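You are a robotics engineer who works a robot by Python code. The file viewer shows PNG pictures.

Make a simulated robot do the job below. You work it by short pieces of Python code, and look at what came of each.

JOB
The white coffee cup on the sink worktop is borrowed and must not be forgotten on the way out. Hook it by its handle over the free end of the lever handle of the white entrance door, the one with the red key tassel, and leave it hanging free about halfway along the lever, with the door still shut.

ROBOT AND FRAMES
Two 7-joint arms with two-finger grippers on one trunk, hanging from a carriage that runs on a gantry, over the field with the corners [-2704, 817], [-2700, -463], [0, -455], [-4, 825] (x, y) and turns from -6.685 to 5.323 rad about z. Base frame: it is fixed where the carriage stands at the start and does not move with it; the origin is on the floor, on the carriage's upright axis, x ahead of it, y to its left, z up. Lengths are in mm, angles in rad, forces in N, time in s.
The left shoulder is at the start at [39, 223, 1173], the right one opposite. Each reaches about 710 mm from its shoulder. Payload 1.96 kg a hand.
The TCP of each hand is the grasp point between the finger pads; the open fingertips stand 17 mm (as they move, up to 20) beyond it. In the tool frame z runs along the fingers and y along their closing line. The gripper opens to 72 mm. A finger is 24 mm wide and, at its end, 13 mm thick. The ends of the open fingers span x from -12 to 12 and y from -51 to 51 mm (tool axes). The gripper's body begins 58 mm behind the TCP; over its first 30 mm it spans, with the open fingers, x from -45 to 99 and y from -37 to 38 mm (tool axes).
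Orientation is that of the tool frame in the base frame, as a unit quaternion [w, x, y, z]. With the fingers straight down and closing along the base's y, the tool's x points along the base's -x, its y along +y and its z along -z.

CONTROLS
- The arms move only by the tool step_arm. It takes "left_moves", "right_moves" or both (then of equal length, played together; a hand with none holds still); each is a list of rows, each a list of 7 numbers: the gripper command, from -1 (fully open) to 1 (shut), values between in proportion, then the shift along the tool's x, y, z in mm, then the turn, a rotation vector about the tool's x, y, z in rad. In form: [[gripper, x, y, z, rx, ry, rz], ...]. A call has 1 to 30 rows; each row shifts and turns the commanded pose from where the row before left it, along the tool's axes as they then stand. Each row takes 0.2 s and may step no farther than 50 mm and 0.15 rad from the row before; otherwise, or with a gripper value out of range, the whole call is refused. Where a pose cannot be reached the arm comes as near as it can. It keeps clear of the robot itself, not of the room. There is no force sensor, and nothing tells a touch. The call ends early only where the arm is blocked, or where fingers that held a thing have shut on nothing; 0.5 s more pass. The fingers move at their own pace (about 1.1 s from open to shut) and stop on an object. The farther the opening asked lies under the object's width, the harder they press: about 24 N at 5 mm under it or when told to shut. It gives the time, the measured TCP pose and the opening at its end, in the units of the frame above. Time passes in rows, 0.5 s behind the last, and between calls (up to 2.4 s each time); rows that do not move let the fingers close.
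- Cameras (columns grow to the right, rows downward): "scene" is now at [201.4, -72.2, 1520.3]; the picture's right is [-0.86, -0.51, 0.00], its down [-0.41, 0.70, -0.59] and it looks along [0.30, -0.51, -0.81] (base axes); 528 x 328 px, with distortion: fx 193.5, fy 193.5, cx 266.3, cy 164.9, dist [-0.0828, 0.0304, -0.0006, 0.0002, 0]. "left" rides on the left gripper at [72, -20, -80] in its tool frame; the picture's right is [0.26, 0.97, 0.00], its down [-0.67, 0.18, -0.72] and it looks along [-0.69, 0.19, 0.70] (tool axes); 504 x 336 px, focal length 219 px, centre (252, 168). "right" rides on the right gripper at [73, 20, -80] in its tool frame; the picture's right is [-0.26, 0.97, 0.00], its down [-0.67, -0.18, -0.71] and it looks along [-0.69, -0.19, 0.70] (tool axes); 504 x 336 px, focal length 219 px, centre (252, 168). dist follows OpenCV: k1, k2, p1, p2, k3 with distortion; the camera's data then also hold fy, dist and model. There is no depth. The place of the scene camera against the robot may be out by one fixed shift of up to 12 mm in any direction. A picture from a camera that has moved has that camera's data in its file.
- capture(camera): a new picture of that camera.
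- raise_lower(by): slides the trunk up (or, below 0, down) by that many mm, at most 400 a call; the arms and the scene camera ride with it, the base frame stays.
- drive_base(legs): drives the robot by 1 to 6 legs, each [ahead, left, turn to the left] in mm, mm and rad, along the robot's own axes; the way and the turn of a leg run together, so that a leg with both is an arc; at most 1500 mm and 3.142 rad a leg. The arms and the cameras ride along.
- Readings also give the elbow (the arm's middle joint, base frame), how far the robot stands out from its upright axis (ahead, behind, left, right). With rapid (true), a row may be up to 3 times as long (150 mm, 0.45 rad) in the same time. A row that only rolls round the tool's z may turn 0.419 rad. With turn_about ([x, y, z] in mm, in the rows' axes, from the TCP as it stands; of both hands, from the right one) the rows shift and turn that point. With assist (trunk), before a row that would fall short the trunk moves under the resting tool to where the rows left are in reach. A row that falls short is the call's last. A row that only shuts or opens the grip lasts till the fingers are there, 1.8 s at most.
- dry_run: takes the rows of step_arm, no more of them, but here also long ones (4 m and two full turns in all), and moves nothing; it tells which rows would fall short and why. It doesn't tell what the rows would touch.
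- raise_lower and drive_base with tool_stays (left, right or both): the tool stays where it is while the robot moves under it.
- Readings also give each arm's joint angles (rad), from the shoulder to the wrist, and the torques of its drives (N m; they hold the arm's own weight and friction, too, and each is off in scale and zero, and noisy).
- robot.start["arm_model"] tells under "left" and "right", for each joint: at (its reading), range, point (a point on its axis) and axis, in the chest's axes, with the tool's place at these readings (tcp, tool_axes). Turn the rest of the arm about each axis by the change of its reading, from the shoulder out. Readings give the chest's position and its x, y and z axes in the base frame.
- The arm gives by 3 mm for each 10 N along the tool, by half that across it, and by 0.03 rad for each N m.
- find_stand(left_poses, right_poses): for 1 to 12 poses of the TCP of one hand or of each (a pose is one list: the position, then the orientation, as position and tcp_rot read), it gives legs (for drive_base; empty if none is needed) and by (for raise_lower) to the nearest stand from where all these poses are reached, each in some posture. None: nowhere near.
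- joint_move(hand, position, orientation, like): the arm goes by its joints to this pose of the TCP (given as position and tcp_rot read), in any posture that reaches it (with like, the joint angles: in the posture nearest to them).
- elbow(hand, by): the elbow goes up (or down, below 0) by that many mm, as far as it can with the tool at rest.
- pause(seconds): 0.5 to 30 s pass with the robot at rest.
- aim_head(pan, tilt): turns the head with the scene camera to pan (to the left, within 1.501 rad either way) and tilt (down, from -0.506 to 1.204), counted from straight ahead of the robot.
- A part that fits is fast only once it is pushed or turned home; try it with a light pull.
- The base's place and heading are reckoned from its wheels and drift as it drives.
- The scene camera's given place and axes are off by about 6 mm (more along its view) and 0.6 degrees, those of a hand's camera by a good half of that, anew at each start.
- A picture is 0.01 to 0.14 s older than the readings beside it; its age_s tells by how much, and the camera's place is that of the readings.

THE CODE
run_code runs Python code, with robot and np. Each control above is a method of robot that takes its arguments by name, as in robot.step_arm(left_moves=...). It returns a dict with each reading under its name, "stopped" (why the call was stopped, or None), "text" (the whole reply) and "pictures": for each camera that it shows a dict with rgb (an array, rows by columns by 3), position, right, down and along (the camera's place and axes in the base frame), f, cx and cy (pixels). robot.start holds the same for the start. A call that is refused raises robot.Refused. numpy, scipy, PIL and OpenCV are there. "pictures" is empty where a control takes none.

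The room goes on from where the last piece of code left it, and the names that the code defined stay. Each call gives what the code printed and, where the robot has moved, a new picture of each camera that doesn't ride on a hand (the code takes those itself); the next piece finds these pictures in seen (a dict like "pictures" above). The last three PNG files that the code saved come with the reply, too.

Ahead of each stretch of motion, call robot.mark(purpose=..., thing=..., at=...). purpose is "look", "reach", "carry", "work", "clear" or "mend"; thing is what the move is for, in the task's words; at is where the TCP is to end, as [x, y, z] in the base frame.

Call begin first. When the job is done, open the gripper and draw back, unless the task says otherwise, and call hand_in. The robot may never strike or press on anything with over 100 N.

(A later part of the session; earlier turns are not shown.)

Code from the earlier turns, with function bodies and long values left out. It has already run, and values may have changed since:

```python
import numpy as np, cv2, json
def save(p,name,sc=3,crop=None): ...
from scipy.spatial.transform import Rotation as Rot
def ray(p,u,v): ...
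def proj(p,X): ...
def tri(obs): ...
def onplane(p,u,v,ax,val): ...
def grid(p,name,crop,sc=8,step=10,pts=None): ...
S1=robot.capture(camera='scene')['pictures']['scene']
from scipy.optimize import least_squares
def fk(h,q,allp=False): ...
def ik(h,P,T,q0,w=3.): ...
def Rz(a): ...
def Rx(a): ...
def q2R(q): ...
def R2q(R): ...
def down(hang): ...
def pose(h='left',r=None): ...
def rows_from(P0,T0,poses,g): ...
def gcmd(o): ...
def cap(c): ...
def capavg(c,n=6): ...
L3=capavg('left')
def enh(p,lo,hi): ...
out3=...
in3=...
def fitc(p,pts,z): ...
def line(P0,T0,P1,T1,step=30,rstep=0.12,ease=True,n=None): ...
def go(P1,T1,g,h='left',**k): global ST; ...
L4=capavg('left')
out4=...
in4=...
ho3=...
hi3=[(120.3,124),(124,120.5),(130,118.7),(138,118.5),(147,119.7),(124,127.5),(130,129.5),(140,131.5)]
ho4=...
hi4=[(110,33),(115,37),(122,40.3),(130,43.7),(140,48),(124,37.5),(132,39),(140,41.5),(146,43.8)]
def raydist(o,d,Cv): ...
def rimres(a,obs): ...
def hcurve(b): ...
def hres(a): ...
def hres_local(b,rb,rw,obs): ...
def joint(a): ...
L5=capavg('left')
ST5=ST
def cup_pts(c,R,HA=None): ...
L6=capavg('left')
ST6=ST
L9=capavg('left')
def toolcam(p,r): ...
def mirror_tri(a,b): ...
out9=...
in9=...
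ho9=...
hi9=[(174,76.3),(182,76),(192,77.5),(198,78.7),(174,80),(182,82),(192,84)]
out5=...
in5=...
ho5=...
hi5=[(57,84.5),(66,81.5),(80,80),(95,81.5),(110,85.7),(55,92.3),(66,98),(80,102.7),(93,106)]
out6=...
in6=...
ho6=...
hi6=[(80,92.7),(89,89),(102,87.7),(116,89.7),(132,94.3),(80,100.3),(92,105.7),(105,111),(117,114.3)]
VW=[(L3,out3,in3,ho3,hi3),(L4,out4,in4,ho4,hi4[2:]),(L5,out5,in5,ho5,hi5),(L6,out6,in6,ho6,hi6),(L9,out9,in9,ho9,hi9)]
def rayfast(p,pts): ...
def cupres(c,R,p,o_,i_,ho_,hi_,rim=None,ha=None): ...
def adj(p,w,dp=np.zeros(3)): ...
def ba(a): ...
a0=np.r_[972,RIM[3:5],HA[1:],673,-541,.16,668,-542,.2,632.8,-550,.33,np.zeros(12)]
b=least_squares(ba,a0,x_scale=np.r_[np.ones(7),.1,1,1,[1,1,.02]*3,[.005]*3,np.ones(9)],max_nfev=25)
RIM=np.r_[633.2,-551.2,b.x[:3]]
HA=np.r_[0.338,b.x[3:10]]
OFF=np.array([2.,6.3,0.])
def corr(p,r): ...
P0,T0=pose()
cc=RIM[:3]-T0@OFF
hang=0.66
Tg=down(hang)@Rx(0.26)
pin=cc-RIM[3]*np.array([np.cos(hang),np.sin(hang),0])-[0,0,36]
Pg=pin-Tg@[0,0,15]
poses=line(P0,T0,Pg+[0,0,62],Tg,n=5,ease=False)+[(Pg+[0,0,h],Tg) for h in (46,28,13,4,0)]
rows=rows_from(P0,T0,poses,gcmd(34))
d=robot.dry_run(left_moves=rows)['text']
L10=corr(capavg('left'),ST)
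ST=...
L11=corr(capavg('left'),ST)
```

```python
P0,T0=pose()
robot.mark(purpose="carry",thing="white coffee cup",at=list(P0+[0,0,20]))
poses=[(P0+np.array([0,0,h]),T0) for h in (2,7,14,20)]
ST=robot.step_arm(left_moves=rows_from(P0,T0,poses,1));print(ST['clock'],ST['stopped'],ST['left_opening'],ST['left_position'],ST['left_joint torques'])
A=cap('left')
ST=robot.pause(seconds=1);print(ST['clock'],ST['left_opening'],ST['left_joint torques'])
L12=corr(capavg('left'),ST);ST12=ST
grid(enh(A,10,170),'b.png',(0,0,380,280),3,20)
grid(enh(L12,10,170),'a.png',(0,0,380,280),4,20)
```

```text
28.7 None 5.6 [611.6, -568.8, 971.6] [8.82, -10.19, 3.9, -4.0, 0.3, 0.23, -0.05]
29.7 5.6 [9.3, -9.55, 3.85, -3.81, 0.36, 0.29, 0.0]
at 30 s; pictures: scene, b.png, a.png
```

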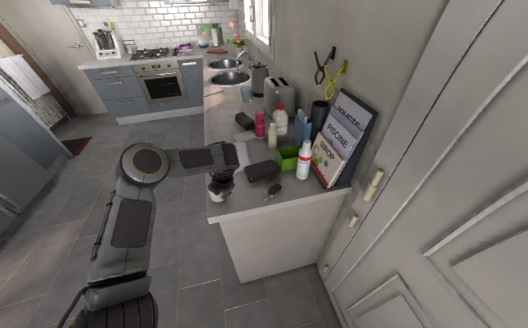

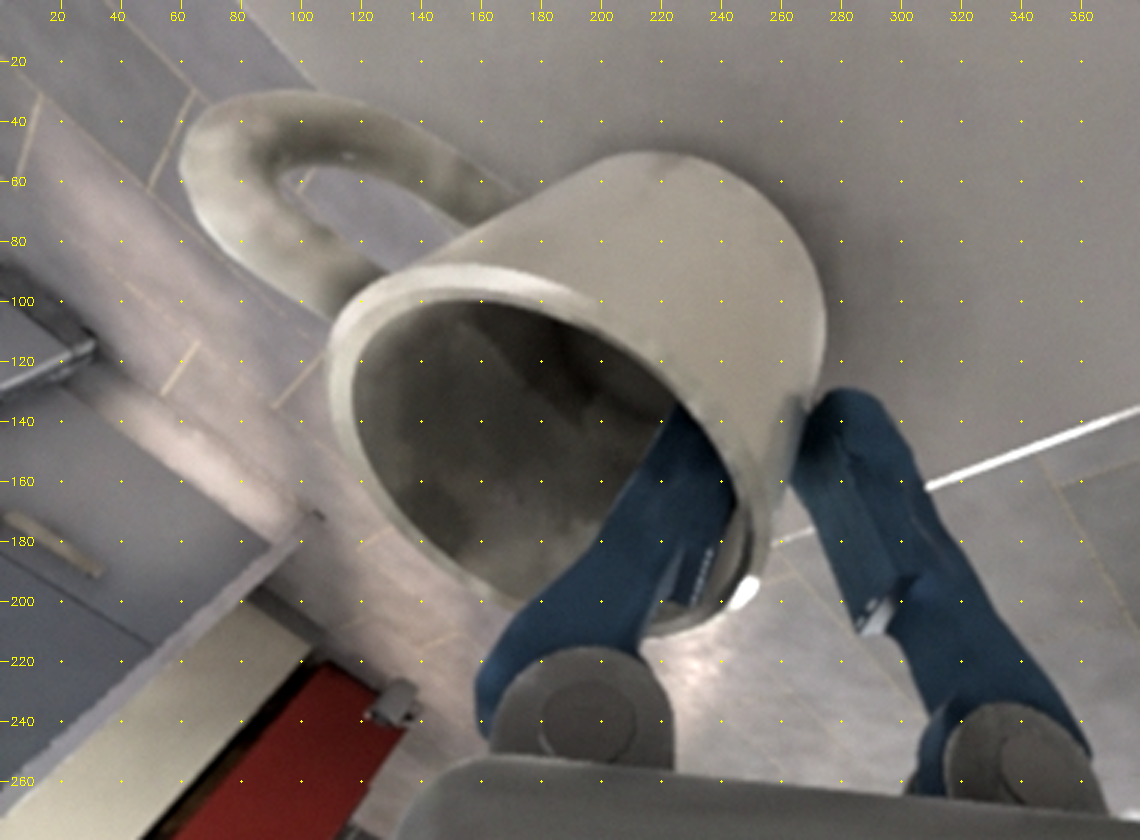

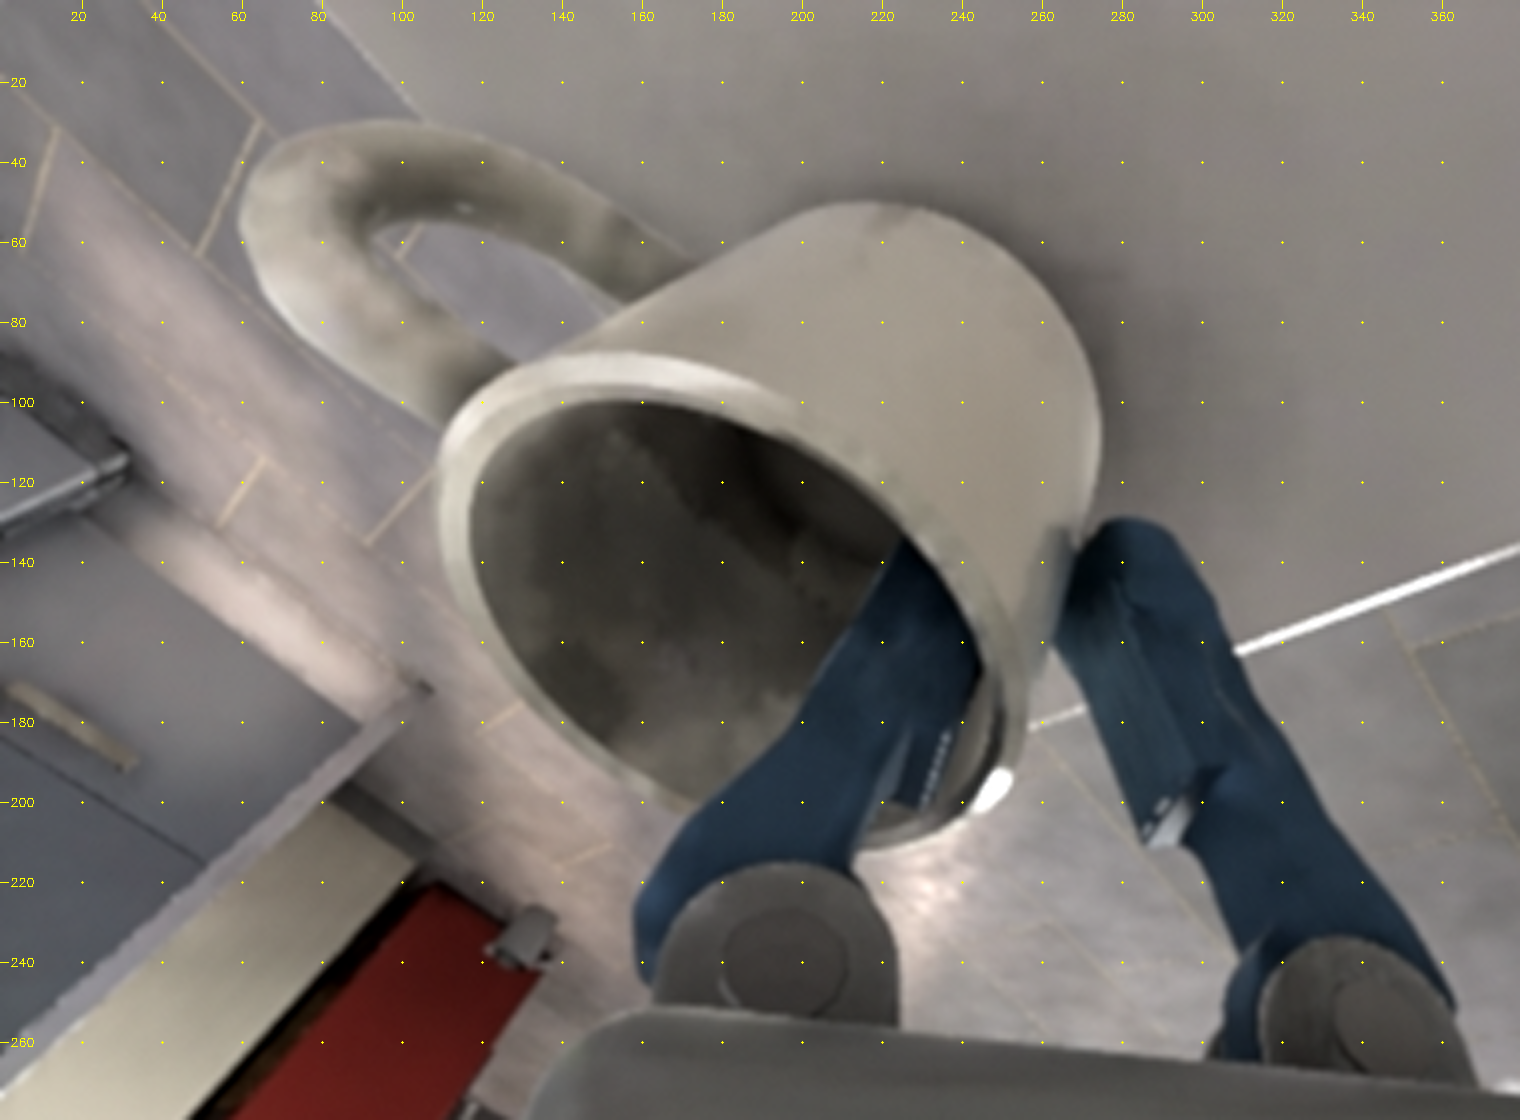

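```python
out12=[(109,125),(110,111),(115,100.5),(123,93),(135,88.5),(150,87),(165,88.3),(111,143),(118,161),(128,175),(140,186.5),(153,195),(216,212.5),(228,210.5),(240,205.5),(252,196)]
in12=[(116.8,130),(119,117),(126,107),(138,101),(153,99),(170,100.5),(188,106),(205,115.5),(220,127.5),(233,143),(241.5,158),(118.7,146),(126,163)]
ho12=[(59,55),(61,45),(68,38),(80,32),(95,29),(110,30.5),(125,35.5),(140,43.5),(155,53.3),(170,62.5),(62,66),(70,78),(80,87),(92,95.5),(104,103)]
hi12=[(96,56),(105,54.5),(117,56),(130,61),(142,67.5),(152,74),(94,65),(102,72.5),(112,80.3),(123,87.3)]
grid(enh(L12,10,170),'a.png',(50,20,200,120),10,10,pts=out12+in12+ho12+hi12)
LT=toolcam(L12,ST12)
P,T=pose();R0_=T.T@Rz(0.3);c0=T.T@(cc+[0,0,20]-P)
def fithand(p,pts,c0,R0_):
    f=least_squares(lambda a:cupres(a[:3],R0_@Rot.from_rotvec(a[3:]).as_matrix(),p,*pts),np.r_[c0,0,0,0],x_scale=[1,1,1,.02,.02,.02])
    print(f.x,f.fun.std());return f.x[:3],R0_@Rot.from_rotvec(f.x[3:]).as_matrix()
cH,RH=fithand(LT,(out12,in12,ho12,hi12),c0,R0_);print(c0,cH,RH,T@RH)
R12=capavg('right')
grid(enh(R12,20,160),'b.png',(62,165,168,225),14,10)
```

```text
[ -0.155 -37.462 -12.314   0.008  -0.012   0.004] 0.4045776174588502
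[  0.086 -38.712 -12.685] [ -0.155 -37.462 -12.314] [[ 0.345 -0.939  0.001]
 [-0.911 -0.335 -0.239]
 [ 0.225  0.082 -0.971]] [[ 0.954 -0.299 -0.009]
 [ 0.299  0.954 -0.012]
 [ 0.012  0.008  1.   ]]
at 30 s; pictures: a.png, b.png
```

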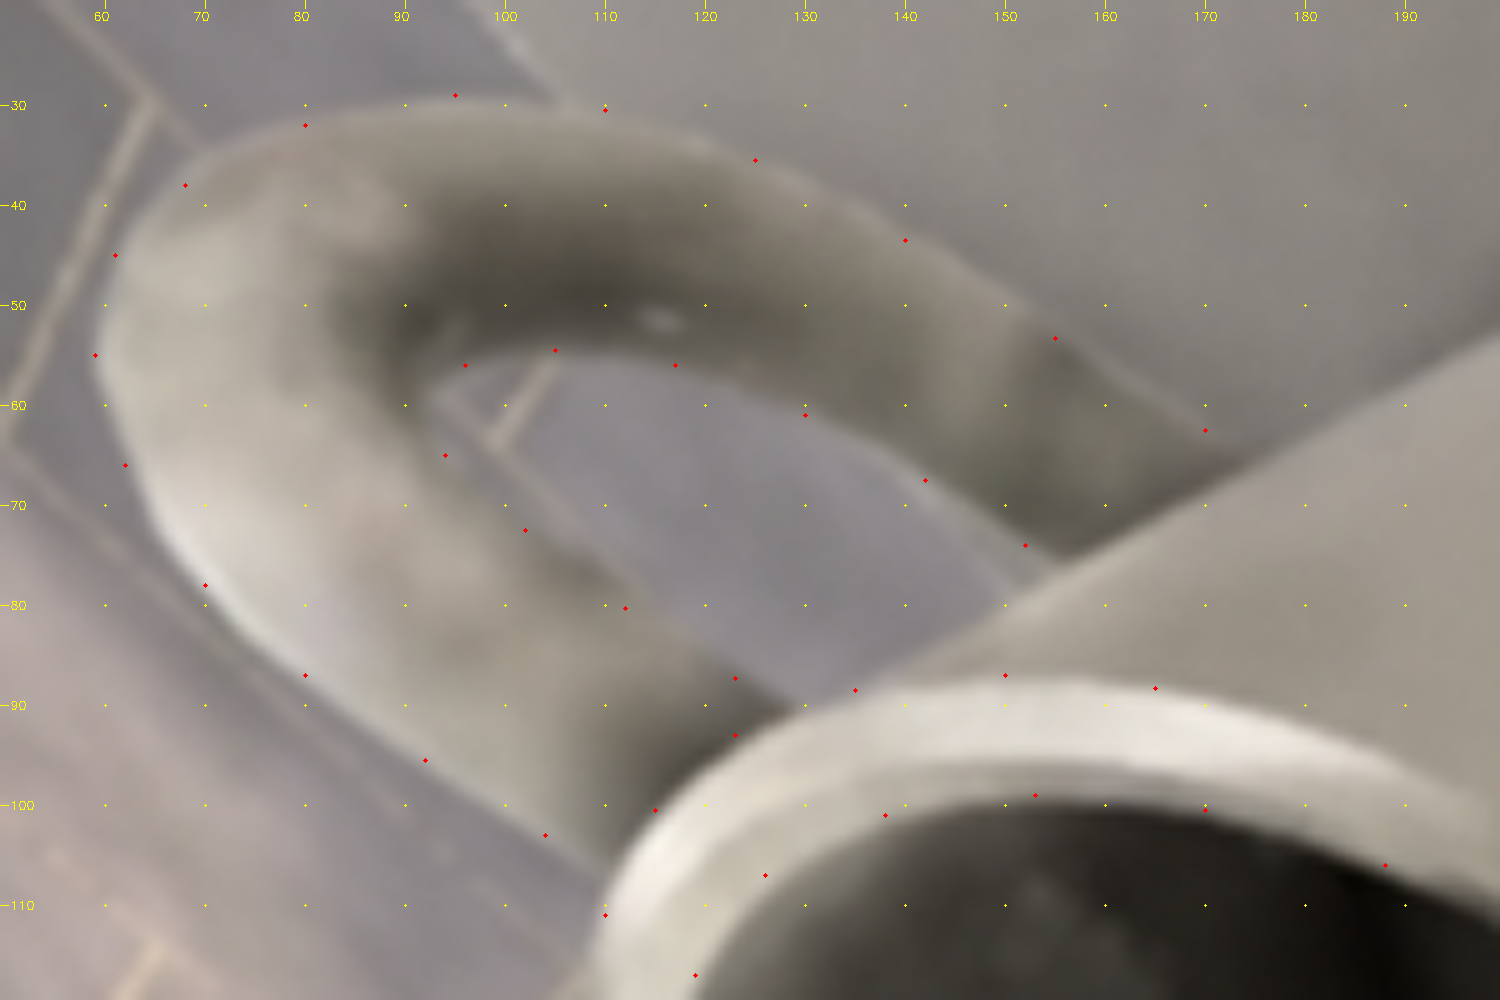

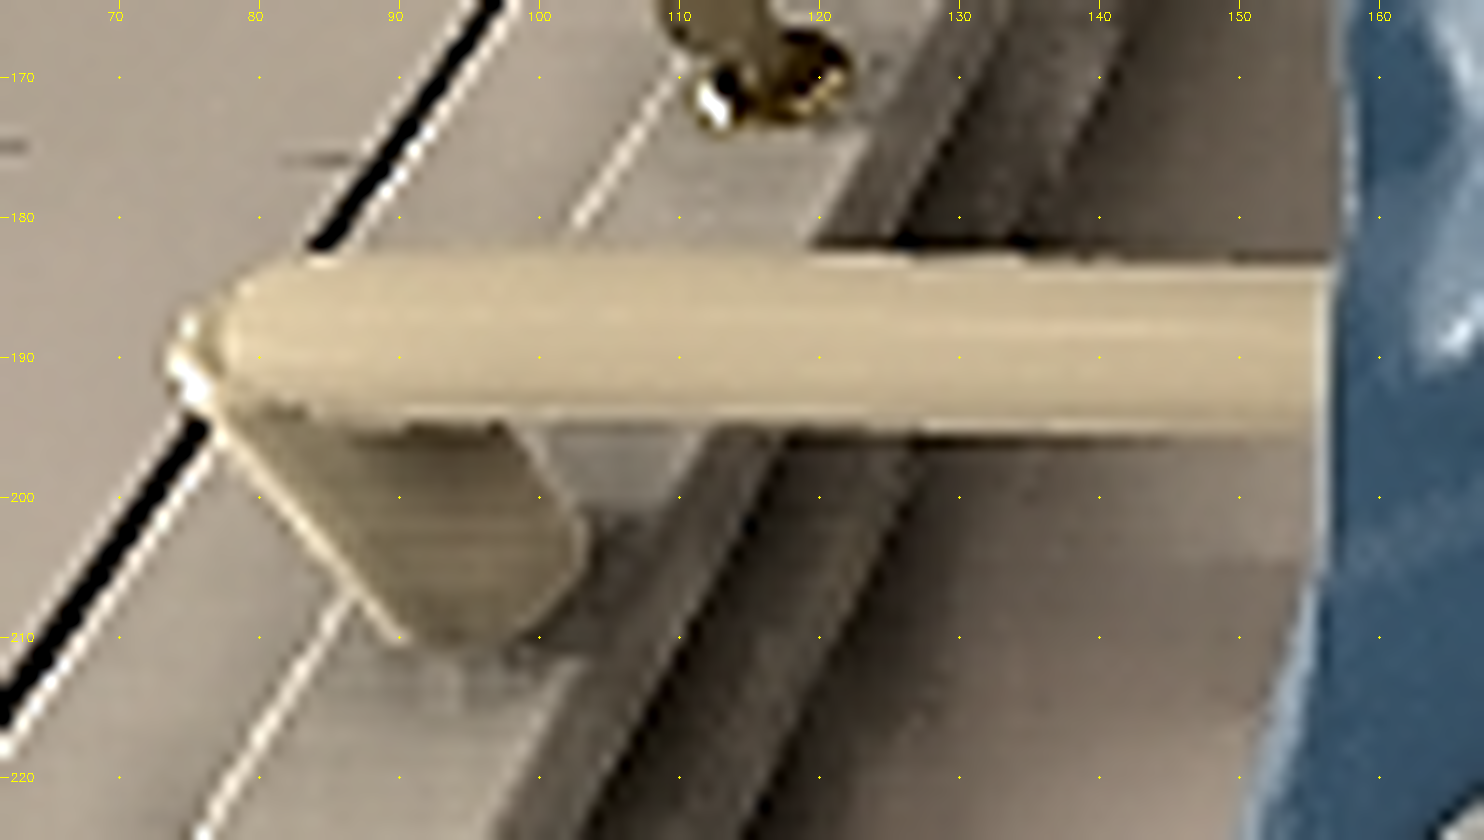

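```python
print(R12['position'])
print('root',tri([(S1,408.5,171.5),(R12,75,189)]))
print('neck base',tri([(S1,402.5,167.5),(R12,96,204)]))
print('tassel end',tri([(S1,385.5,225.5),(R12,162,80)]))
print('panel corner',tri([(S1,371.7,204.3),(R12,191,125.5)]))
print('panel corner',tri([(S1,325.5,203.5),(R12,305,130)]))
for uv in [(174,28.5),(205,32),(400,44),(410,45),(40,19)]:print(uv,onplane(R12,*uv,2,0))
for uv in [(85,188.6),(155,189.4)]:print(uv,onplane(R12,*uv,2,1100))
for uv in [(191,125.5),(305,130),(440,137)]:print(uv,onplane(R12,*uv,2,850))
HOLE=np.array([45.5,0,HA[3]])
def cupR(tilt,yaw=0.): return Rz(yaw)@Rx(-tilt)@Rz(-np.pi/2)
def toolfor(Ph,tilt,yaw=0.,hole=None):
    hole=HOLE if hole is None else hole
    Rc=cupR(tilt,yaw);T=Rc@RH.T;return np.array(Ph)-T@(cH+RH@hole),T
print(cupR(1.0))
for hd,cx in ((-1.242,-550),(-1.45,-550),(-1.57,-550),(-1.57,-650),(-1.75,-550)):
    C=np.array([cx,-448,1172]);print(hd,cx)
    q=np.array([2.0,0.3,0,1.2,1,-.3,1.8])
    for tl in (0,0.4,0.8,1.2,1.4):
        P,T=toolfor([-440,-1050,1100],tl)
        q,e=ik('left',Rz(hd).T@(P-C),Rz(hd).T@T,q);print('  ',tl,P.round(),q.round(2),round(e,1))
```

```text
[-309.3 -780.1 1290.8]
root (array([-498.343, -994.   , 1128.341]), [4.634226490987809, 4.63422649098788])
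neck base (array([ -468.982, -1002.242,  1144.245]), [5.996371587313519, 5.9963715873134555])
tassel end (array([ -530.69 , -1057.342,   705.323]), [7.515931806082914, 7.515931806082847])
panel corner (array([ -441.015, -1124.259,   815.901]), [7.592275726044432, 7.592275726044503])
panel corner (array([ -142.4  , -1122.212,   811.127]), [6.044255720042172, 6.044255720041959])
(174, 28.5) [ -689.712 -1107.437     0.   ]
(205, 32) [ -532.967 -1112.733     0.   ]
(400, 44) [  500.436 -1100.4       0.   ]
(410, 45) [  556.404 -1101.544     0.   ]
(40, 19) [-1348.393 -1109.978     0.   ]
(85, 188.6) [ -524.661 -1031.255  1100.   ]
(155, 189.4) [ -428.358 -1026.446  1100.   ]
(191, 125.5) [ -436.526 -1094.208   850.   ]
(305, 130) [ -159.978 -1088.807   850.   ]
(440, 137) [  183.143 -1087.156   850.   ]
[[ 0.     1.     0.   ]
 [-0.54   0.     0.841]
 [ 0.841 -0.     0.54 ]]
-1.242 -550
   0 [-452. -973. 1108.] [ 2.26 -0.35  0.71  0.91  0.74 -0.89  1.55] 56.4
   0.4 [-452. -976. 1077.] [ 2.06 -0.35  1.06  0.85  1.02 -0.23  1.38] 0.9
   0.8 [-452. -991. 1050.] [ 2.01 -0.24  0.99  1.25  0.78  0.38  1.62] 0.1
   1.2 [ -452. -1015.  1031.] [ 1.87 -0.33  0.74  1.19  0.51  0.84  1.69] 0.0
   1.4 [ -452. -1029.  1026.] [ 1.71 -0.35  0.66  1.04  0.25  1.03  1.51] 0.1
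-1.45 -550
   0 [-452. -973. 1108.] [ 2.26 -0.35  0.36  0.85  0.51 -1.12  1.8 ] 3.0
   0.4 [-452. -976. 1077.] [ 2.42 -0.27  0.49  1.4   0.47 -0.37  2.01] 0.1
   0.8 [-452. -991. 1050.] [ 2.35 -0.34  0.45  1.59  0.52  0.26  2.21] 0.0
   1.2 [ -452. -1015.  1031.] [ 2.04 -0.35  0.47  1.45  0.77  0.81  2.29] 0.0
   1.4 [ -452. -1029.  1026.] [ 1.86 -0.35  0.45  1.27  0.81  1.04  2.27] 0.0
-1.57 -550
   0 [-452. -973. 1108.] [ 2.31 -0.19  0.48  1.01  0.78 -0.98  1.64] 0.1
   0.4 [-452. -976. 1077.] [ 2.42 -0.05  0.6   1.54  0.68 -0.25  1.92] 0.1
   0.8 [-452. -991. 1050.] [ 2.33 -0.12  0.54  1.72  0.69  0.37  2.15] 0.0
   1.2 [ -452. -1015.  1031.] [ 2.06 -0.22  0.48  1.59  0.9   0.88  2.39] 0.1
   1.4 [ -452. -1029.  1026.] [ 1.87 -0.24  0.46  1.4   1.01  1.1   2.45] 0.0
-1.57 -650
   0 [-452. -973. 1108.] [ 2.38  0.06  0.43  1.19  0.77 -0.88  1.48] 0.0
   0.4 [-452. -976. 1077.] [ 2.47  0.23  0.49  1.68  0.62 -0.16  1.72] 0.1
   0.8 [-452. -991. 1050.] [2.36 0.24 0.44 1.87 0.52 0.51 1.83] 0.0
   1.2 [ -452. -1015.  1031.] [2.13 0.15 0.35 1.78 0.39 1.07 1.9 ] 0.0
   1.4 [ -452. -1029.  1026.] [1.99 0.09 0.29 1.64 0.34 1.28 1.93] 0.0
-1.75 -550
   0 [-452. -973. 1108.] [ 2.43  0.09  0.53  1.31  0.91 -0.8   1.64] 0.0
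   0.4 [-452. -976. 1077.] [ 2.49  0.19  0.58  1.76  0.8  -0.13  1.95] 0.1
   0.8 [-452. -991. 1050.] [2.37 0.11 0.52 1.92 0.83 0.48 2.22] 0.0
   1.2 [ -452. -1015.  1031.] [ 2.06 -0.02  0.48  1.77  1.15  0.98  2.59] 0.1
   1.4 [ -452. -1029.  1026.] [ 1.86 -0.05  0.48  1.55  1.39  1.18  2.78] 0.1
at 30 s; pictures: none, as the robot has not moved
```

```python
def leg(st,tx,ty,turn):
    x,y,h=st['robot x, y, heading'];d=np.array([tx-x,ty-y,0]);v=Rz(h+turn/2).T@d
    if abs(turn)>1e-6:v=v*(turn/2)/np.sin(turn/2)
    return [float(v[0]),float(v[1]),turn]
robot.mark(purpose="carry",thing="white coffee cup",at=[-400,-900,1080])
ST=robot.drive_base(legs=[leg(ST,-290,-434,0.)]);print(ST['text'])
R13=capavg('right');L13=cap('left')
save(R13,'a.png',3);save(L13,'b.png',2)
```

```text
clock: 31.9
left_position: [329.9, -561.2, 972.7]
left_tcp_rot: [-0.115, 0.889, -0.439, 0.055]
left_opening: 5.6
left_joint angles: [2.512, 0.944, 0.07, 1.457, 1.122, -0.349, 2.122]
left_joint torques: [9.66, -9.52, 3.91, -3.58, 0.35, 0.37, 0.03]
left_elbow: [166.6, -438.1, 1281.2]
right_position: [-587.1, -847.8, 1209.0]
right_tcp_rot: [-0.001, 0.582, 0.813, 0.0]
right_opening: 72.0
right_joint angles: [2.786, -0.066, -1.133, 1.637, -1.145, -1.187, 0.01]
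right_joint torques: [6.85, -7.04, -2.31, -7.78, 0.2, 0.07, -0.03]
right_elbow: [-460.3, -640.0, 1414.8]
trunk travel left (down, up): [-655.0, 185.0]
robot x, y, heading: [-288.6, -430.3, -1.243]
stands out: [421.0, 94.0, 588.0, 467.0]
chest position: [-290.5, -432.2, 1172.7]
chest axes: [[0.3239, -0.9461, -0.0001], [0.9461, 0.3239, -0.0002], [0.0002, 0.0, 1.0]]
head pan, tilt: [0.998, 0.749]
at 32 s; pictures: scene, a.png, b.png
```

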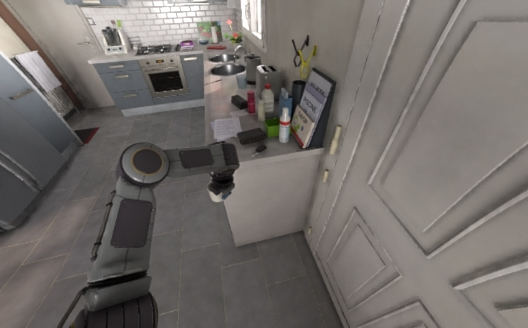

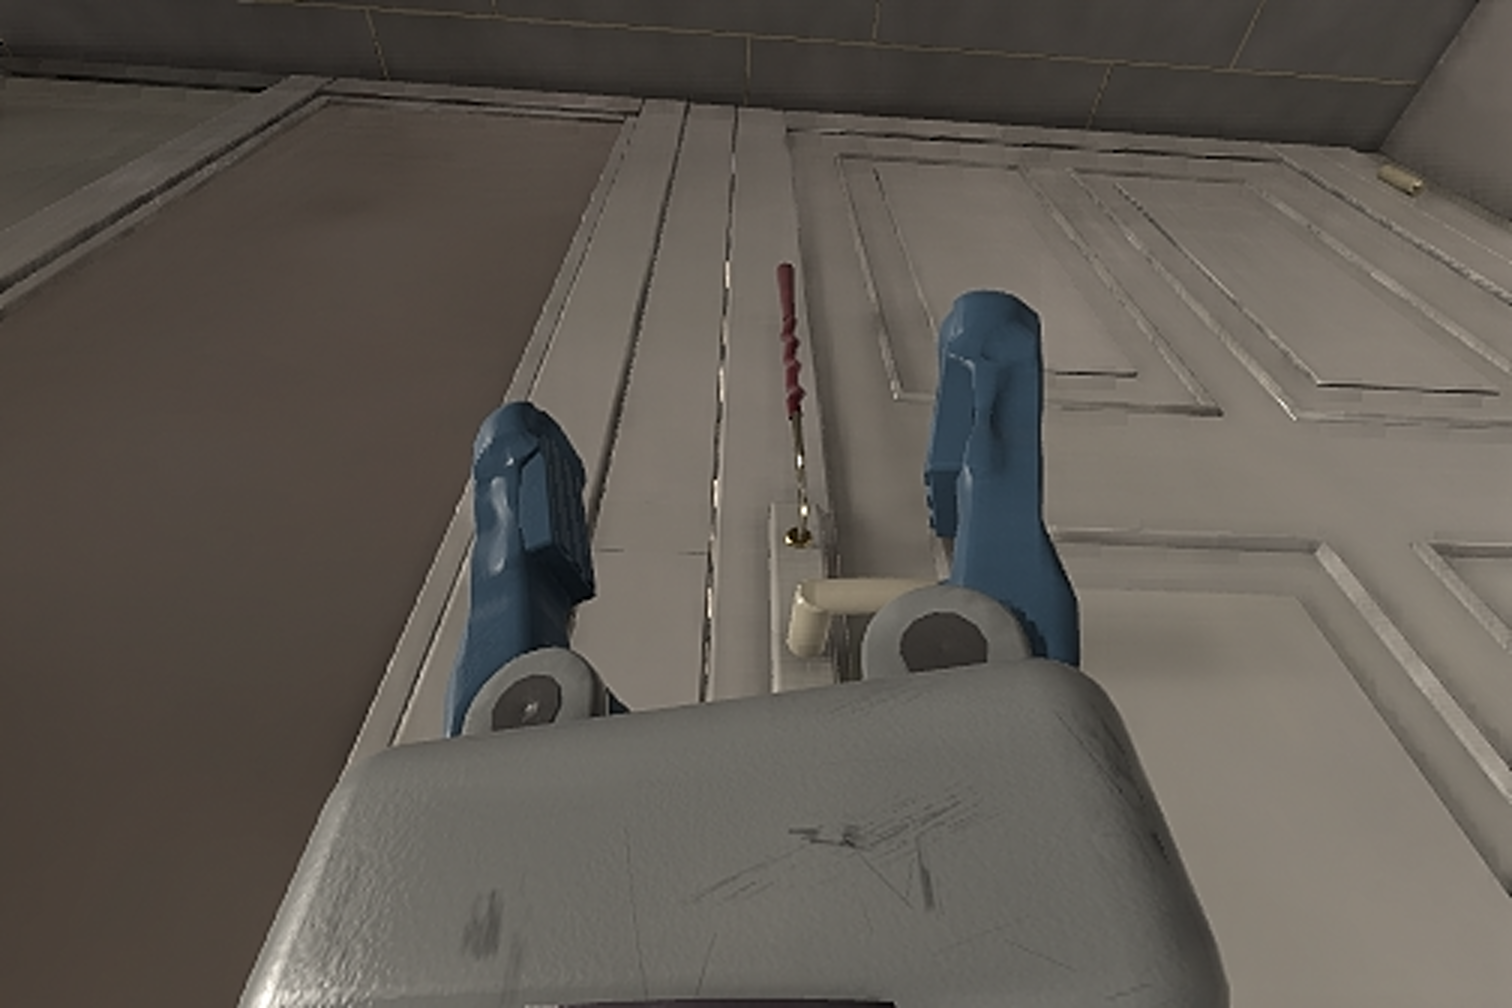

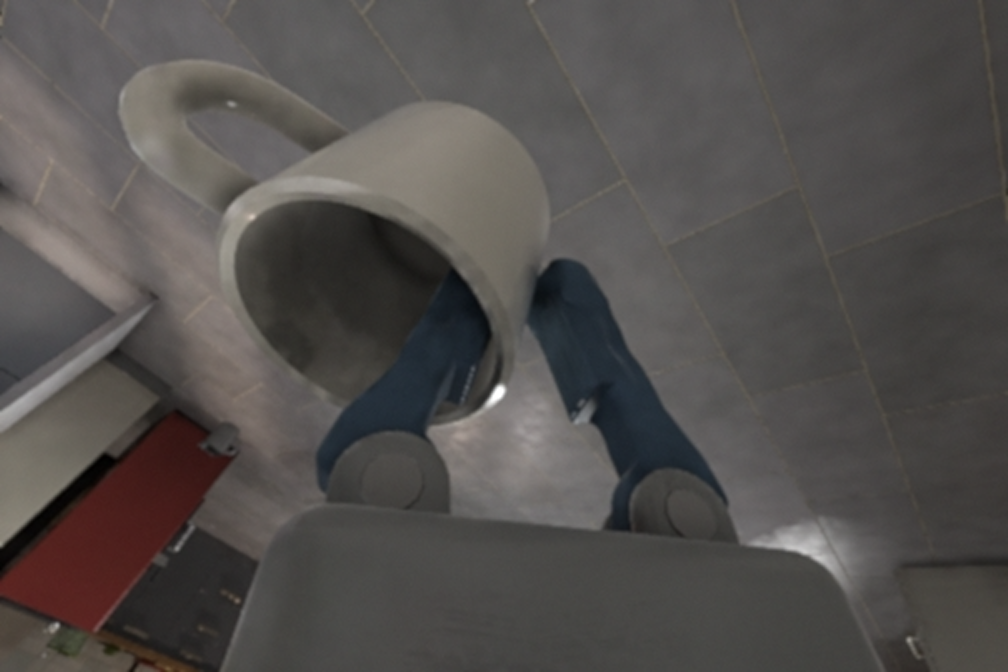

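```python
print('root',tri([(R13,265,198),(R12,75,189)]))
print('neck base',tri([(R13,268,212.5),(R12,95.5,204.5)]))
print('lock',tri([(R13,265.3,179),(R12,116.5,170.3)]))
print('panel',tri([(R13,297,133),(R12,191,125.5)]),tri([(R13,407,138.5),(R12,305,130)]))
ST=robot.drive_base(legs=[leg(ST,-625,-446,-0.36)]);print(ST['stopped'])
ST=robot.aim_head(pan=0.3,tilt=0.8);print(ST['text'])
S14=capavg('scene');R14=capavg('right')
save(S14,'a.png',3);save(R14,'b.png',2)
```

```text
root (array([ -553.851, -1048.294,  1085.933]), [2.088494020358826, 2.088494020358819])
neck base (array([ -544.   , -1091.085,  1083.726]), [1.6797907020516711, 1.6797907020521692])
lock (array([ -545.135, -1093.573,  1005.087]), [1.2320688340513188, 1.2320688340517196])
panel (array([ -448.148, -1121.979,   808.969]), [1.1954175204771134, 1.1954175204764685]) (array([ -147.73 , -1114.574,   814.089]), [0.5061252994998421, 0.5061252994995383])
None
clock: 35.8
left_position: [-92.7, -786.0, 971.1]
left_tcp_rot: [-0.103, 0.796, -0.591, 0.075]
left_opening: 5.6
left_joint angles: [2.512, 0.944, 0.07, 1.457, 1.122, -0.349, 2.122]
left_joint torques: [9.23, -9.68, 3.86, -3.79, 0.37, 0.27, 0.0]
left_elbow: [-200.4, -609.8, 1282.2]
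right_position: [-1052.8, -729.8, 1207.6]
right_tcp_rot: [0.001, 0.718, 0.696, 0.0]
right_opening: 72.0
right_joint angles: [2.786, -0.066, -1.133, 1.637, -1.145, -1.187, 0.01]
right_joint torques: [7.06, -6.48, -2.31, -7.77, 0.19, 0.05, -0.03]
right_elbow: [-861.7, -580.6, 1415.9]
trunk travel left (down, up): [-655.0, 185.0]
robot x, y, heading: [-630.5, -445.3, -1.594]
stands out: [421.0, 94.0, 588.0, 467.0]
chest position: [-628.2, -445.1, 1171.2]
chest axes: [[-0.03, -0.9996, -0.0001], [0.9996, -0.03, -0.0001], [0.0001, -0.0001, 1.0]]
head pan, tilt: [0.3, 0.799]
at 36 s; pictures: scene, a.png, b.png
```

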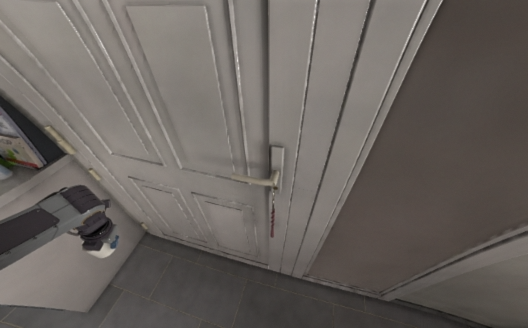

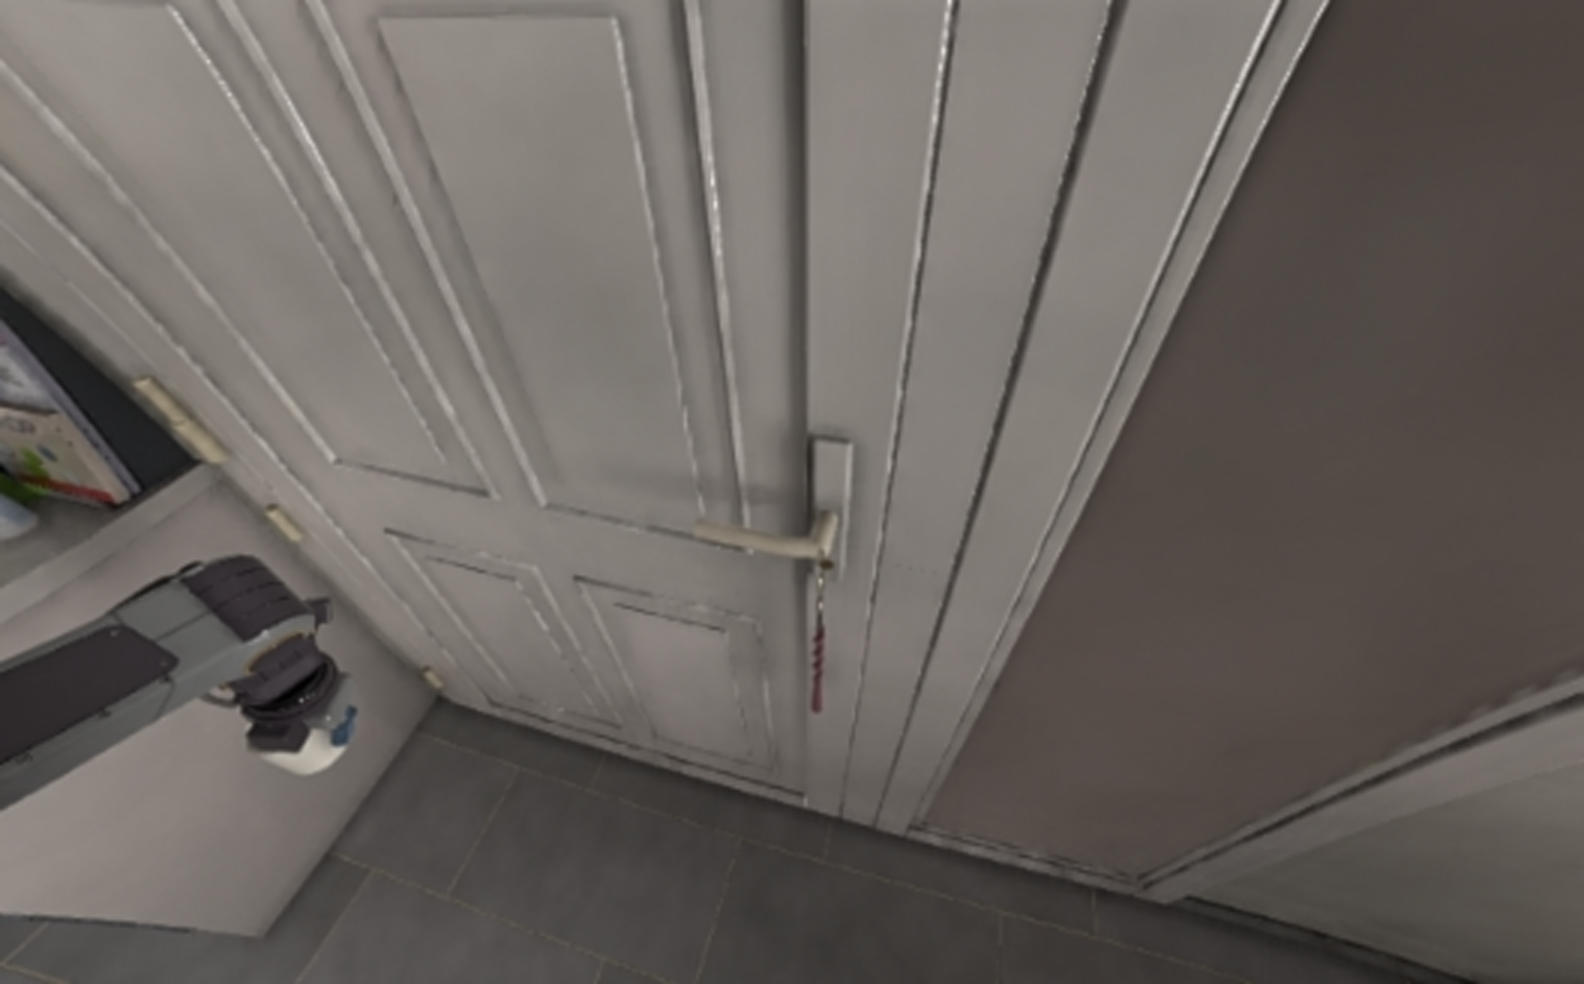

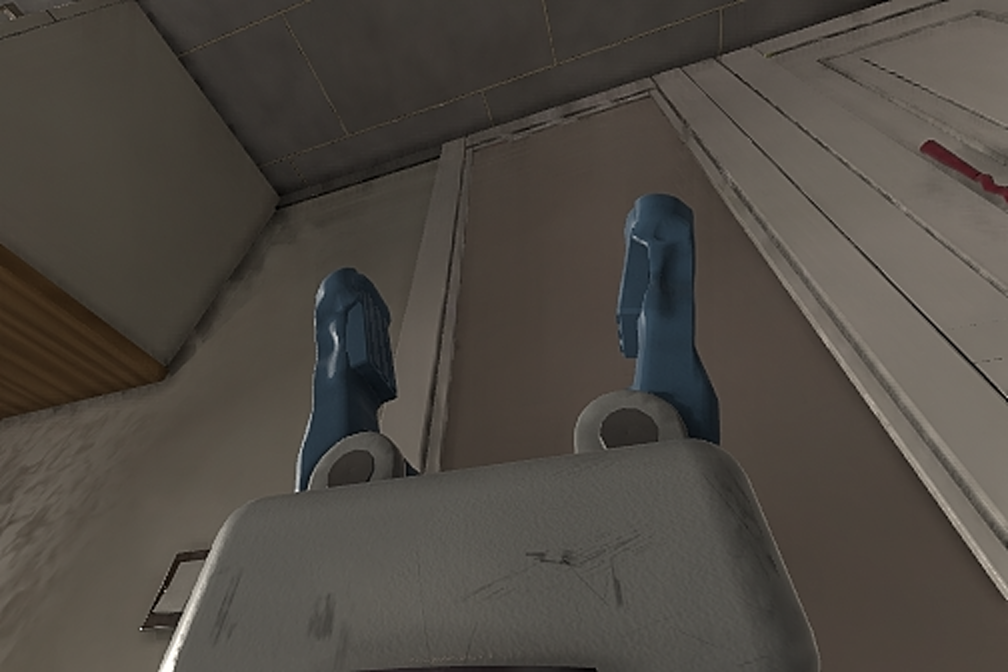

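```python
grid(enh(S14,50,190),'a.png',(220,140,295,200),16,10)
print(S14['position'])
print('tip',tri([(S14,231.5,176),(S1,384.7,171.5)]))
print('root',tri([(S14,275.5,183),(S1,408.5,171.5),(R13,265,198),(R12,75,189)]))
for z in (1085,1095,1105):print(onplane(S14,231.5,176,2,z),onplane(S14,275.5,183,2,z))
CAMT=toolcam(L12,ST12)
def camat(P,T):
    q=dict(CAMT);q['position']=P+T@CAMT['position']
    for k in('right','down','along'):q[k]=T@CAMT[k]
    return q
tip=np.array([-422,-1047,1090.])
for tl in (0,0.3,0.6,0.9):
  for d in ([20,0,0],[20,50,30],[-30,80,30],[-50,70,70],[-40,60,0],[-30,100,0]):
    P,T=toolfor(tip+d,tl);c=camat(P,T);v=tip-c['position']
    print(tl,d,proj(c,[tip,tip-[30,0,0],tip-[60,0,0]]).round().tolist(),'elev',np.degrees(np.arctan2(-v[2],-v[1])).round(),np.linalg.norm(v).round())
```

```text
[-608.3 -694.8 1532.5]
tip (array([ -402.87 , -1037.359,  1095.857]), [5.218720830444311, 5.218720830444187])
root (array([ -545.114, -1046.911,  1091.385]), [6.506075770790962, 11.321524731126402, 10.743685375776522, 4.737878248266467])
[ -401.755 -1039.905  1085.   ] [ -538.049 -1049.481  1085.   ]
[ -406.371 -1032.193  1095.   ] [ -539.619 -1041.555  1095.   ]
[ -410.986 -1024.481  1105.   ] [ -541.189 -1033.629  1105.   ]
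0 [20, 0, 0] [[136.0, 32.0], [156.0, -51.0], [192.0, -194.0]] elev 63.0 118.0
0 [20, 50, 30] [[75.0, -59.0], [79.0, -154.0], [86.0, -308.0]] elev 51.0 166.0
0 [-30, 80, 30] [[19.0, 1.0], [12.0, -61.0], [1.0, -151.0]] elev 44.0 206.0
0 [-50, 70, 70] [[87.0, 32.0], [91.0, -8.0], [96.0, -60.0]] elev 54.0 237.0
0 [-40, 60, 0] [[4.0, 55.0], [-7.0, -3.0], [-23.0, -91.0]] elev 41.0 183.0
0 [-30, 100, 0] [[-95.0, -26.0], [-133.0, -115.0], [-194.0, -263.0]] elev 32.0 204.0
0.3 [20, 0, 0] [[136.0, 32.0], [156.0, -51.0], [192.0, -194.0]] elev 46.0 118.0
0.3 [20, 50, 30] [[118.0, -38.0], [130.0, -117.0], [149.0, -236.0]] elev 40.0 170.0
0.3 [-30, 80, 30] [[73.0, 12.0], [75.0, -39.0], [78.0, -108.0]] elev 34.0 213.0
0.3 [-50, 70, 70] [[130.0, 48.0], [138.0, 14.0], [149.0, -28.0]] elev 45.0 239.0
0.3 [-40, 60, 0] [[41.0, 50.0], [38.0, -2.0], [33.0, -76.0]] elev 29.0 191.0
0.3 [-30, 100, 0] [[-12.0, -20.0], [-25.0, -89.0], [-44.0, -190.0]] elev 23.0 216.0
0.6 [20, 0, 0] [[136.0, 32.0], [156.0, -51.0], [192.0, -194.0]] elev 28.0 118.0
0.6 [20, 50, 30] [[154.0, -17.0], [171.0, -84.0], [197.0, -180.0]] elev 29.0 171.0
0.6 [-30, 80, 30] [[117.0, 28.0], [125.0, -15.0], [136.0, -71.0]] elev 25.0 216.0
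0.6 [-50, 70, 70] [[165.0, 66.0], [176.0, 37.0], [190.0, 1.0]] elev 37.0 237.0
0.6 [-40, 60, 0] [[76.0, 52.0], [79.0, 6.0], [83.0, -57.0]] elev 18.0 197.0
0.6 [-30, 100, 0] [[55.0, -5.0], [55.0, -59.0], [54.0, -133.0]] elev 14.0 224.0
0.9 [20, 0, 0] [[136.0, 32.0], [156.0, -51.0], [192.0, -194.0]] elev 11.0 118.0
0.9 [20, 50, 30] [[183.0, 4.0], [205.0, -54.0], [235.0, -137.0]] elev 18.0 169.0
0.9 [-30, 80, 30] [[154.0, 45.0], [165.0, 9.0], [180.0, -38.0]] elev 15.0 216.0
0.9 [-50, 70, 70] [[193.0, 87.0], [206.0, 61.0], [223.0, 29.0]] elev 28.0 231.0
0.9 [-40, 60, 0] [[108.0, 59.0], [116.0, 18.0], [125.0, -36.0]] elev 7.0 200.0
0.9 [-30, 100, 0] [[108.0, 13.0], [115.0, -31.0], [124.0, -88.0]] elev 6.0 229.0
at 36 s; pictures: a.png
```

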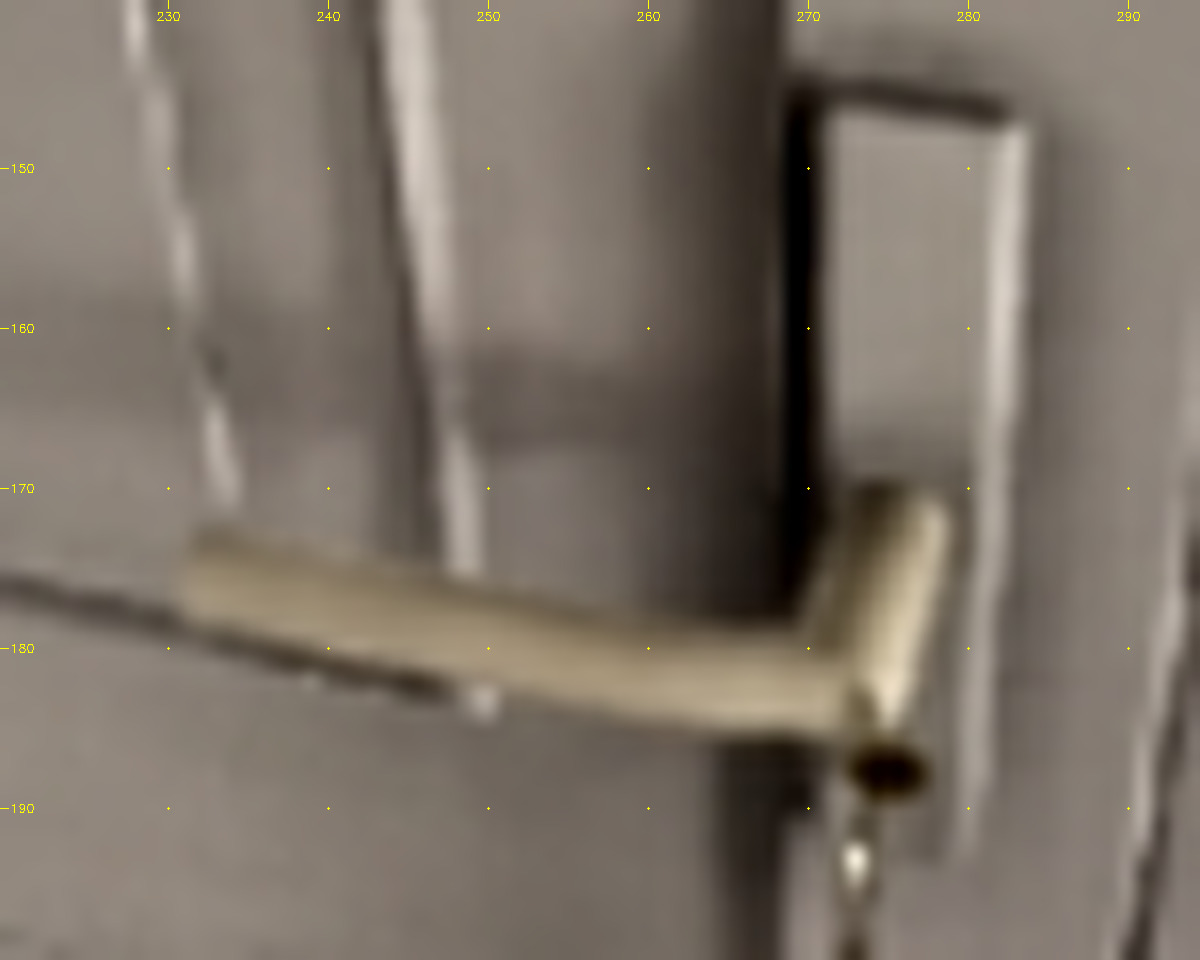

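```python
tip=np.array([-405,-1037,1091.])
for tl,d in ((1.1,[-10,75,45]),(1.1,[-20,75,55]),(1.25,[-15,75,55]),(1.25,[22,0,0])):
    P,T=toolfor(tip+d,tl);c=camat(P,T);v=tip-c['position']
    print(tl,d,P,proj(c,[tip,tip-[30,0,0],tip-[60,0,0]]).round().tolist(),'elev',np.degrees(np.arctan2(-v[2],-v[1])).round(),np.linalg.norm(v).round())
P0,T0=pose();P1,T1=toolfor(tip+[-15,75,55],1.25)
poses=line(P0,T0,P1,T1,step=25,rstep=0.1)
rows=rows_from(P0,T0,poses,1);print(len(rows))
print(robot.dry_run(left_moves=rows)['text'])
C=np.array(ST['chest position']);CA=np.array(ST['chest axes']).T
q=np.array(ST['left_joint angles'])
for P,T in poses[::2]+[toolfor(tip+[22,0,0],1.25),toolfor(tip+[-66,0,0],1.35),toolfor(tip+[-66,100,0],1.35)]:
    q,e=ik('left',CA.T@(P-C),CA.T@T,q);print(P.round(),q.round(2),round(e,1),(T.T@[0,0,-1]).round(2),(P+T@[100,-20,-80]).round())
```

```text
1.1 [-10, 75, 45] [-426.705 -920.005 1071.178] [[201.0, 50.0], [219.0, 14.0], [241.0, -32.0]] elev 14.0 203.0
1.1 [-20, 75, 55] [-436.705 -920.005 1081.178] [[207.0, 66.0], [224.0, 34.0], [246.0, -6.0]] elev 17.0 210.0
1.25 [-15, 75, 55] [-431.705 -930.163 1075.631] [[222.0, 73.0], [241.0, 42.0], [265.0, 2.0]] elev 13.0 203.0
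1.25 [22, 0, 0] [ -394.705 -1005.163  1020.631] [[137.0, 28.0], [158.0, -58.0], [196.0, -208.0]] elev -9.0 117.0
20
every row is in reach
[-102. -790.  974.] [ 2.55  0.95  0.07  1.52  1.12 -0.29  2.14] 0.0 [-0.03  0.27  0.96] [ -79. -885. 1059.]
[-137. -805.  985.] [ 2.66  0.95  0.09  1.77  1.1  -0.08  2.23] 0.0 [-0.15  0.34  0.93] [-136. -892. 1081.]
[-173. -820.  996.] [2.69 0.91 0.14 1.96 1.08 0.1  2.32] 0.0 [-0.25  0.41  0.87] [-192. -896. 1099.]
[-209. -835. 1007.] [2.67 0.84 0.2  2.11 1.06 0.28 2.4 ] 0.0 [-0.34  0.5   0.8 ] [-248. -896. 1115.]
[-244. -850. 1018.] [2.61 0.75 0.28 2.21 1.05 0.45 2.48] 0.0 [-0.41  0.58  0.7 ] [-301. -893. 1126.]
[-280. -866. 1029.] [2.53 0.62 0.35 2.28 1.07 0.61 2.57] 0.0 [-0.45  0.67  0.6 ] [-352. -888. 1135.]
[-316. -881. 1040.] [2.46 0.48 0.41 2.31 1.12 0.76 2.67] 0.0 [-0.46  0.75  0.48] [-399. -882. 1139.]
[-351. -896. 1051.] [2.38 0.33 0.45 2.3  1.21 0.9  2.78] 0.0 [-0.45  0.82  0.36] [-442. -875. 1141.]
[-387. -911. 1062.] [2.3  0.19 0.48 2.27 1.32 1.02 2.88] 0.1 [-0.41  0.88  0.24] [-482. -869. 1140.]
[-423. -926. 1073.] [2.24 0.06 0.47 2.2  1.42 1.15 2.95] 0.1 [-0.35  0.93  0.12] [-517. -864. 1136.]
[ -395. -1005.  1021.] [ 2.07 -0.26 -0.1   1.82  0.59  1.09  2.7 ] 0.2 [-0.33  0.94  0.09] [-488. -938. 1080.]
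[ -483. -1012.  1018.] [ 1.95 -0.33  0.18  1.6   1.07  1.02  2.85] 0.1 [-0.34  0.94 -0.01] [-576. -939. 1070.]
[-483. -912. 1018.] [ 2.03 -0.11  0.47  1.95  1.42  1.19  2.95] 50.5 [-0.34  0.94 -0.01] [-576. -839. 1070.]
at 36 s; pictures: scene
```

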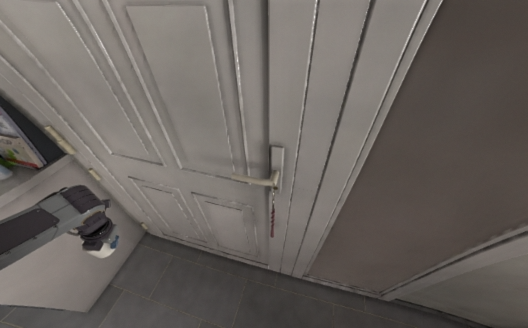

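```python
PA,TA=toolfor(tip+[-15,75,55],1.15)
poses=line(P0,T0,PA,TA,step=25,rstep=0.1)
rest=[toolfor(tip+[25,30,5],1.25),toolfor(tip+[22,0,0],1.25),toolfor(tip+[-66,0,0],1.25),toolfor(tip+[-66,-8,-4],1.37),toolfor(tip+[-66,50,0],1.37),toolfor(tip+[-50,140,10],1.3)]
print(robot.dry_run(left_moves=rows_from(P0,T0,poses+rest,1))['text'])
for P,T in [(PA,TA)]+rest:
    o=[]
    for j3 in (0,0.5,1.0):
        q,e=ik('left',CA.T@(P-C),CA.T@T,np.array([2,0.1,j3,1.7,0.3,1.2,1.8]));o.append((q.round(2).tolist(),round(float(e),1)))
    print(o)
```

```text
every row is in reach
[([2.4, 0.12, 0.45, 2.25, 1.05, 1.07, 2.55], 0.3), ([2.32, 0.32, 0.61, 2.25, 1.15, 1.12, 2.4], 0.4), ([2.13, 0.6, 0.9, 2.24, 1.24, 1.21, 2.1], 0.4)]
[([2.2, 0.17, 0.12, 1.99, 0.2, 1.27, 1.91], 0.0), ([2.2, 0.17, 0.12, 1.99, 0.2, 1.27, 1.91], 0.1), ([2.2, 0.17, 0.12, 1.99, 0.2, 1.27, 1.91], 0.1)]
[([2.14, 0.14, 0.12, 1.84, 0.19, 1.18, 1.91], 0.0), ([2.14, 0.17, 0.13, 1.84, 0.16, 1.18, 1.86], 0.1), ([2.14, 0.19, 0.14, 1.84, 0.12, 1.19, 1.81], 0.1)]
[([1.95, 0.25, 0.66, 1.75, 0.62, 1.24, 1.81], 0.1), ([1.94, 0.28, 0.68, 1.76, 0.56, 1.25, 1.73], 0.1), ([1.93, 0.31, 0.69, 1.76, 0.52, 1.26, 1.67], 0.0)]
[([1.89, 0.18, 0.55, 1.63, 0.42, 1.33, 1.75], 0.1), ([1.89, 0.18, 0.55, 1.63, 0.41, 1.33, 1.73], 0.0), ([1.89, 0.19, 0.55, 1.63, 0.4, 1.33, 1.72], 0.0)]
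[([1.9, 0.33, 0.62, 1.92, 0.29, 1.55, 1.51], 0.1), ([1.89, 0.34, 0.65, 1.92, 0.39, 1.55, 1.59], 0.1), ([1.88, 0.34, 0.69, 1.91, 0.49, 1.55, 1.66], 0.0)]
[([2.03, 0.42, 0.48, 2.36, -0.01, 1.78, 1.28], 0.1), ([1.98, 0.5, 0.59, 2.36, 0.16, 1.78, 1.33], 0.1), ([1.89, 0.58, 0.73, 2.35, 0.35, 1.79, 1.38], 0.1)]
at 36 s; pictures: scene
```

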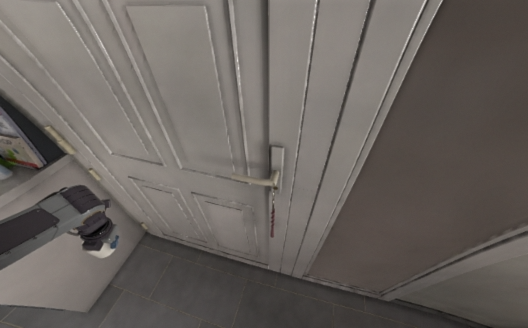

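```python
robot.mark(purpose="carry",thing="white coffee cup",at=list(PA))
ST=robot.step_arm(left_moves=rows_from(P0,T0,poses,1));print(ST['text'])
L15=corr(capavg('left'),ST);ST15=ST;S15=capavg('scene')
P,T=pose()
grid(enh(L15,10,200),'a.png',(0,0,504,336),3,20,pts=np.r_[np.array(out12+ho12+hi12),proj(L15,[tip])])
```

```text
clock: 40.3
left_position: [-431.6, -922.4, 1078.2]
left_tcp_rot: [-0.076, -0.158, 0.757, -0.629]
left_opening: 5.1
left_joint angles: [2.368, 0.176, 0.506, 2.253, 1.1, 1.082, 2.52]
left_joint torques: [10.64, -0.28, 2.34, -2.92, 1.07, 1.01, 0.01]
left_elbow: [-377.9, -691.6, 1338.6]
right_position: [-1052.8, -729.7, 1207.6]
right_tcp_rot: [0.001, 0.718, 0.696, 0.0]
right_opening: 72.0
right_joint angles: [2.787, -0.065, -1.133, 1.637, -1.145, -1.189, 0.012]
right_joint torques: [7.45, -6.02, -2.25, -7.81, 0.2, 0.06, -0.02]
right_elbow: [-864.3, -580.1, 1415.7]
left joints allow a turn about the tool's z of: [1.745, -4.712]
trunk travel left (down, up): [-655.0, 185.0]
robot x, y, heading: [-630.5, -445.3, -1.594]
stands out: [495.0, 94.0, 320.0, 467.0]
chest position: [-628.2, -445.0, 1170.8]
chest axes: [[-0.03, -0.9996, -0.0001], [0.9996, -0.03, -0.0001], [0.0, -0.0001, 1.0]]
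head pan, tilt: [0.3, 0.799]
at 40 s; pictures: scene, a.png
```

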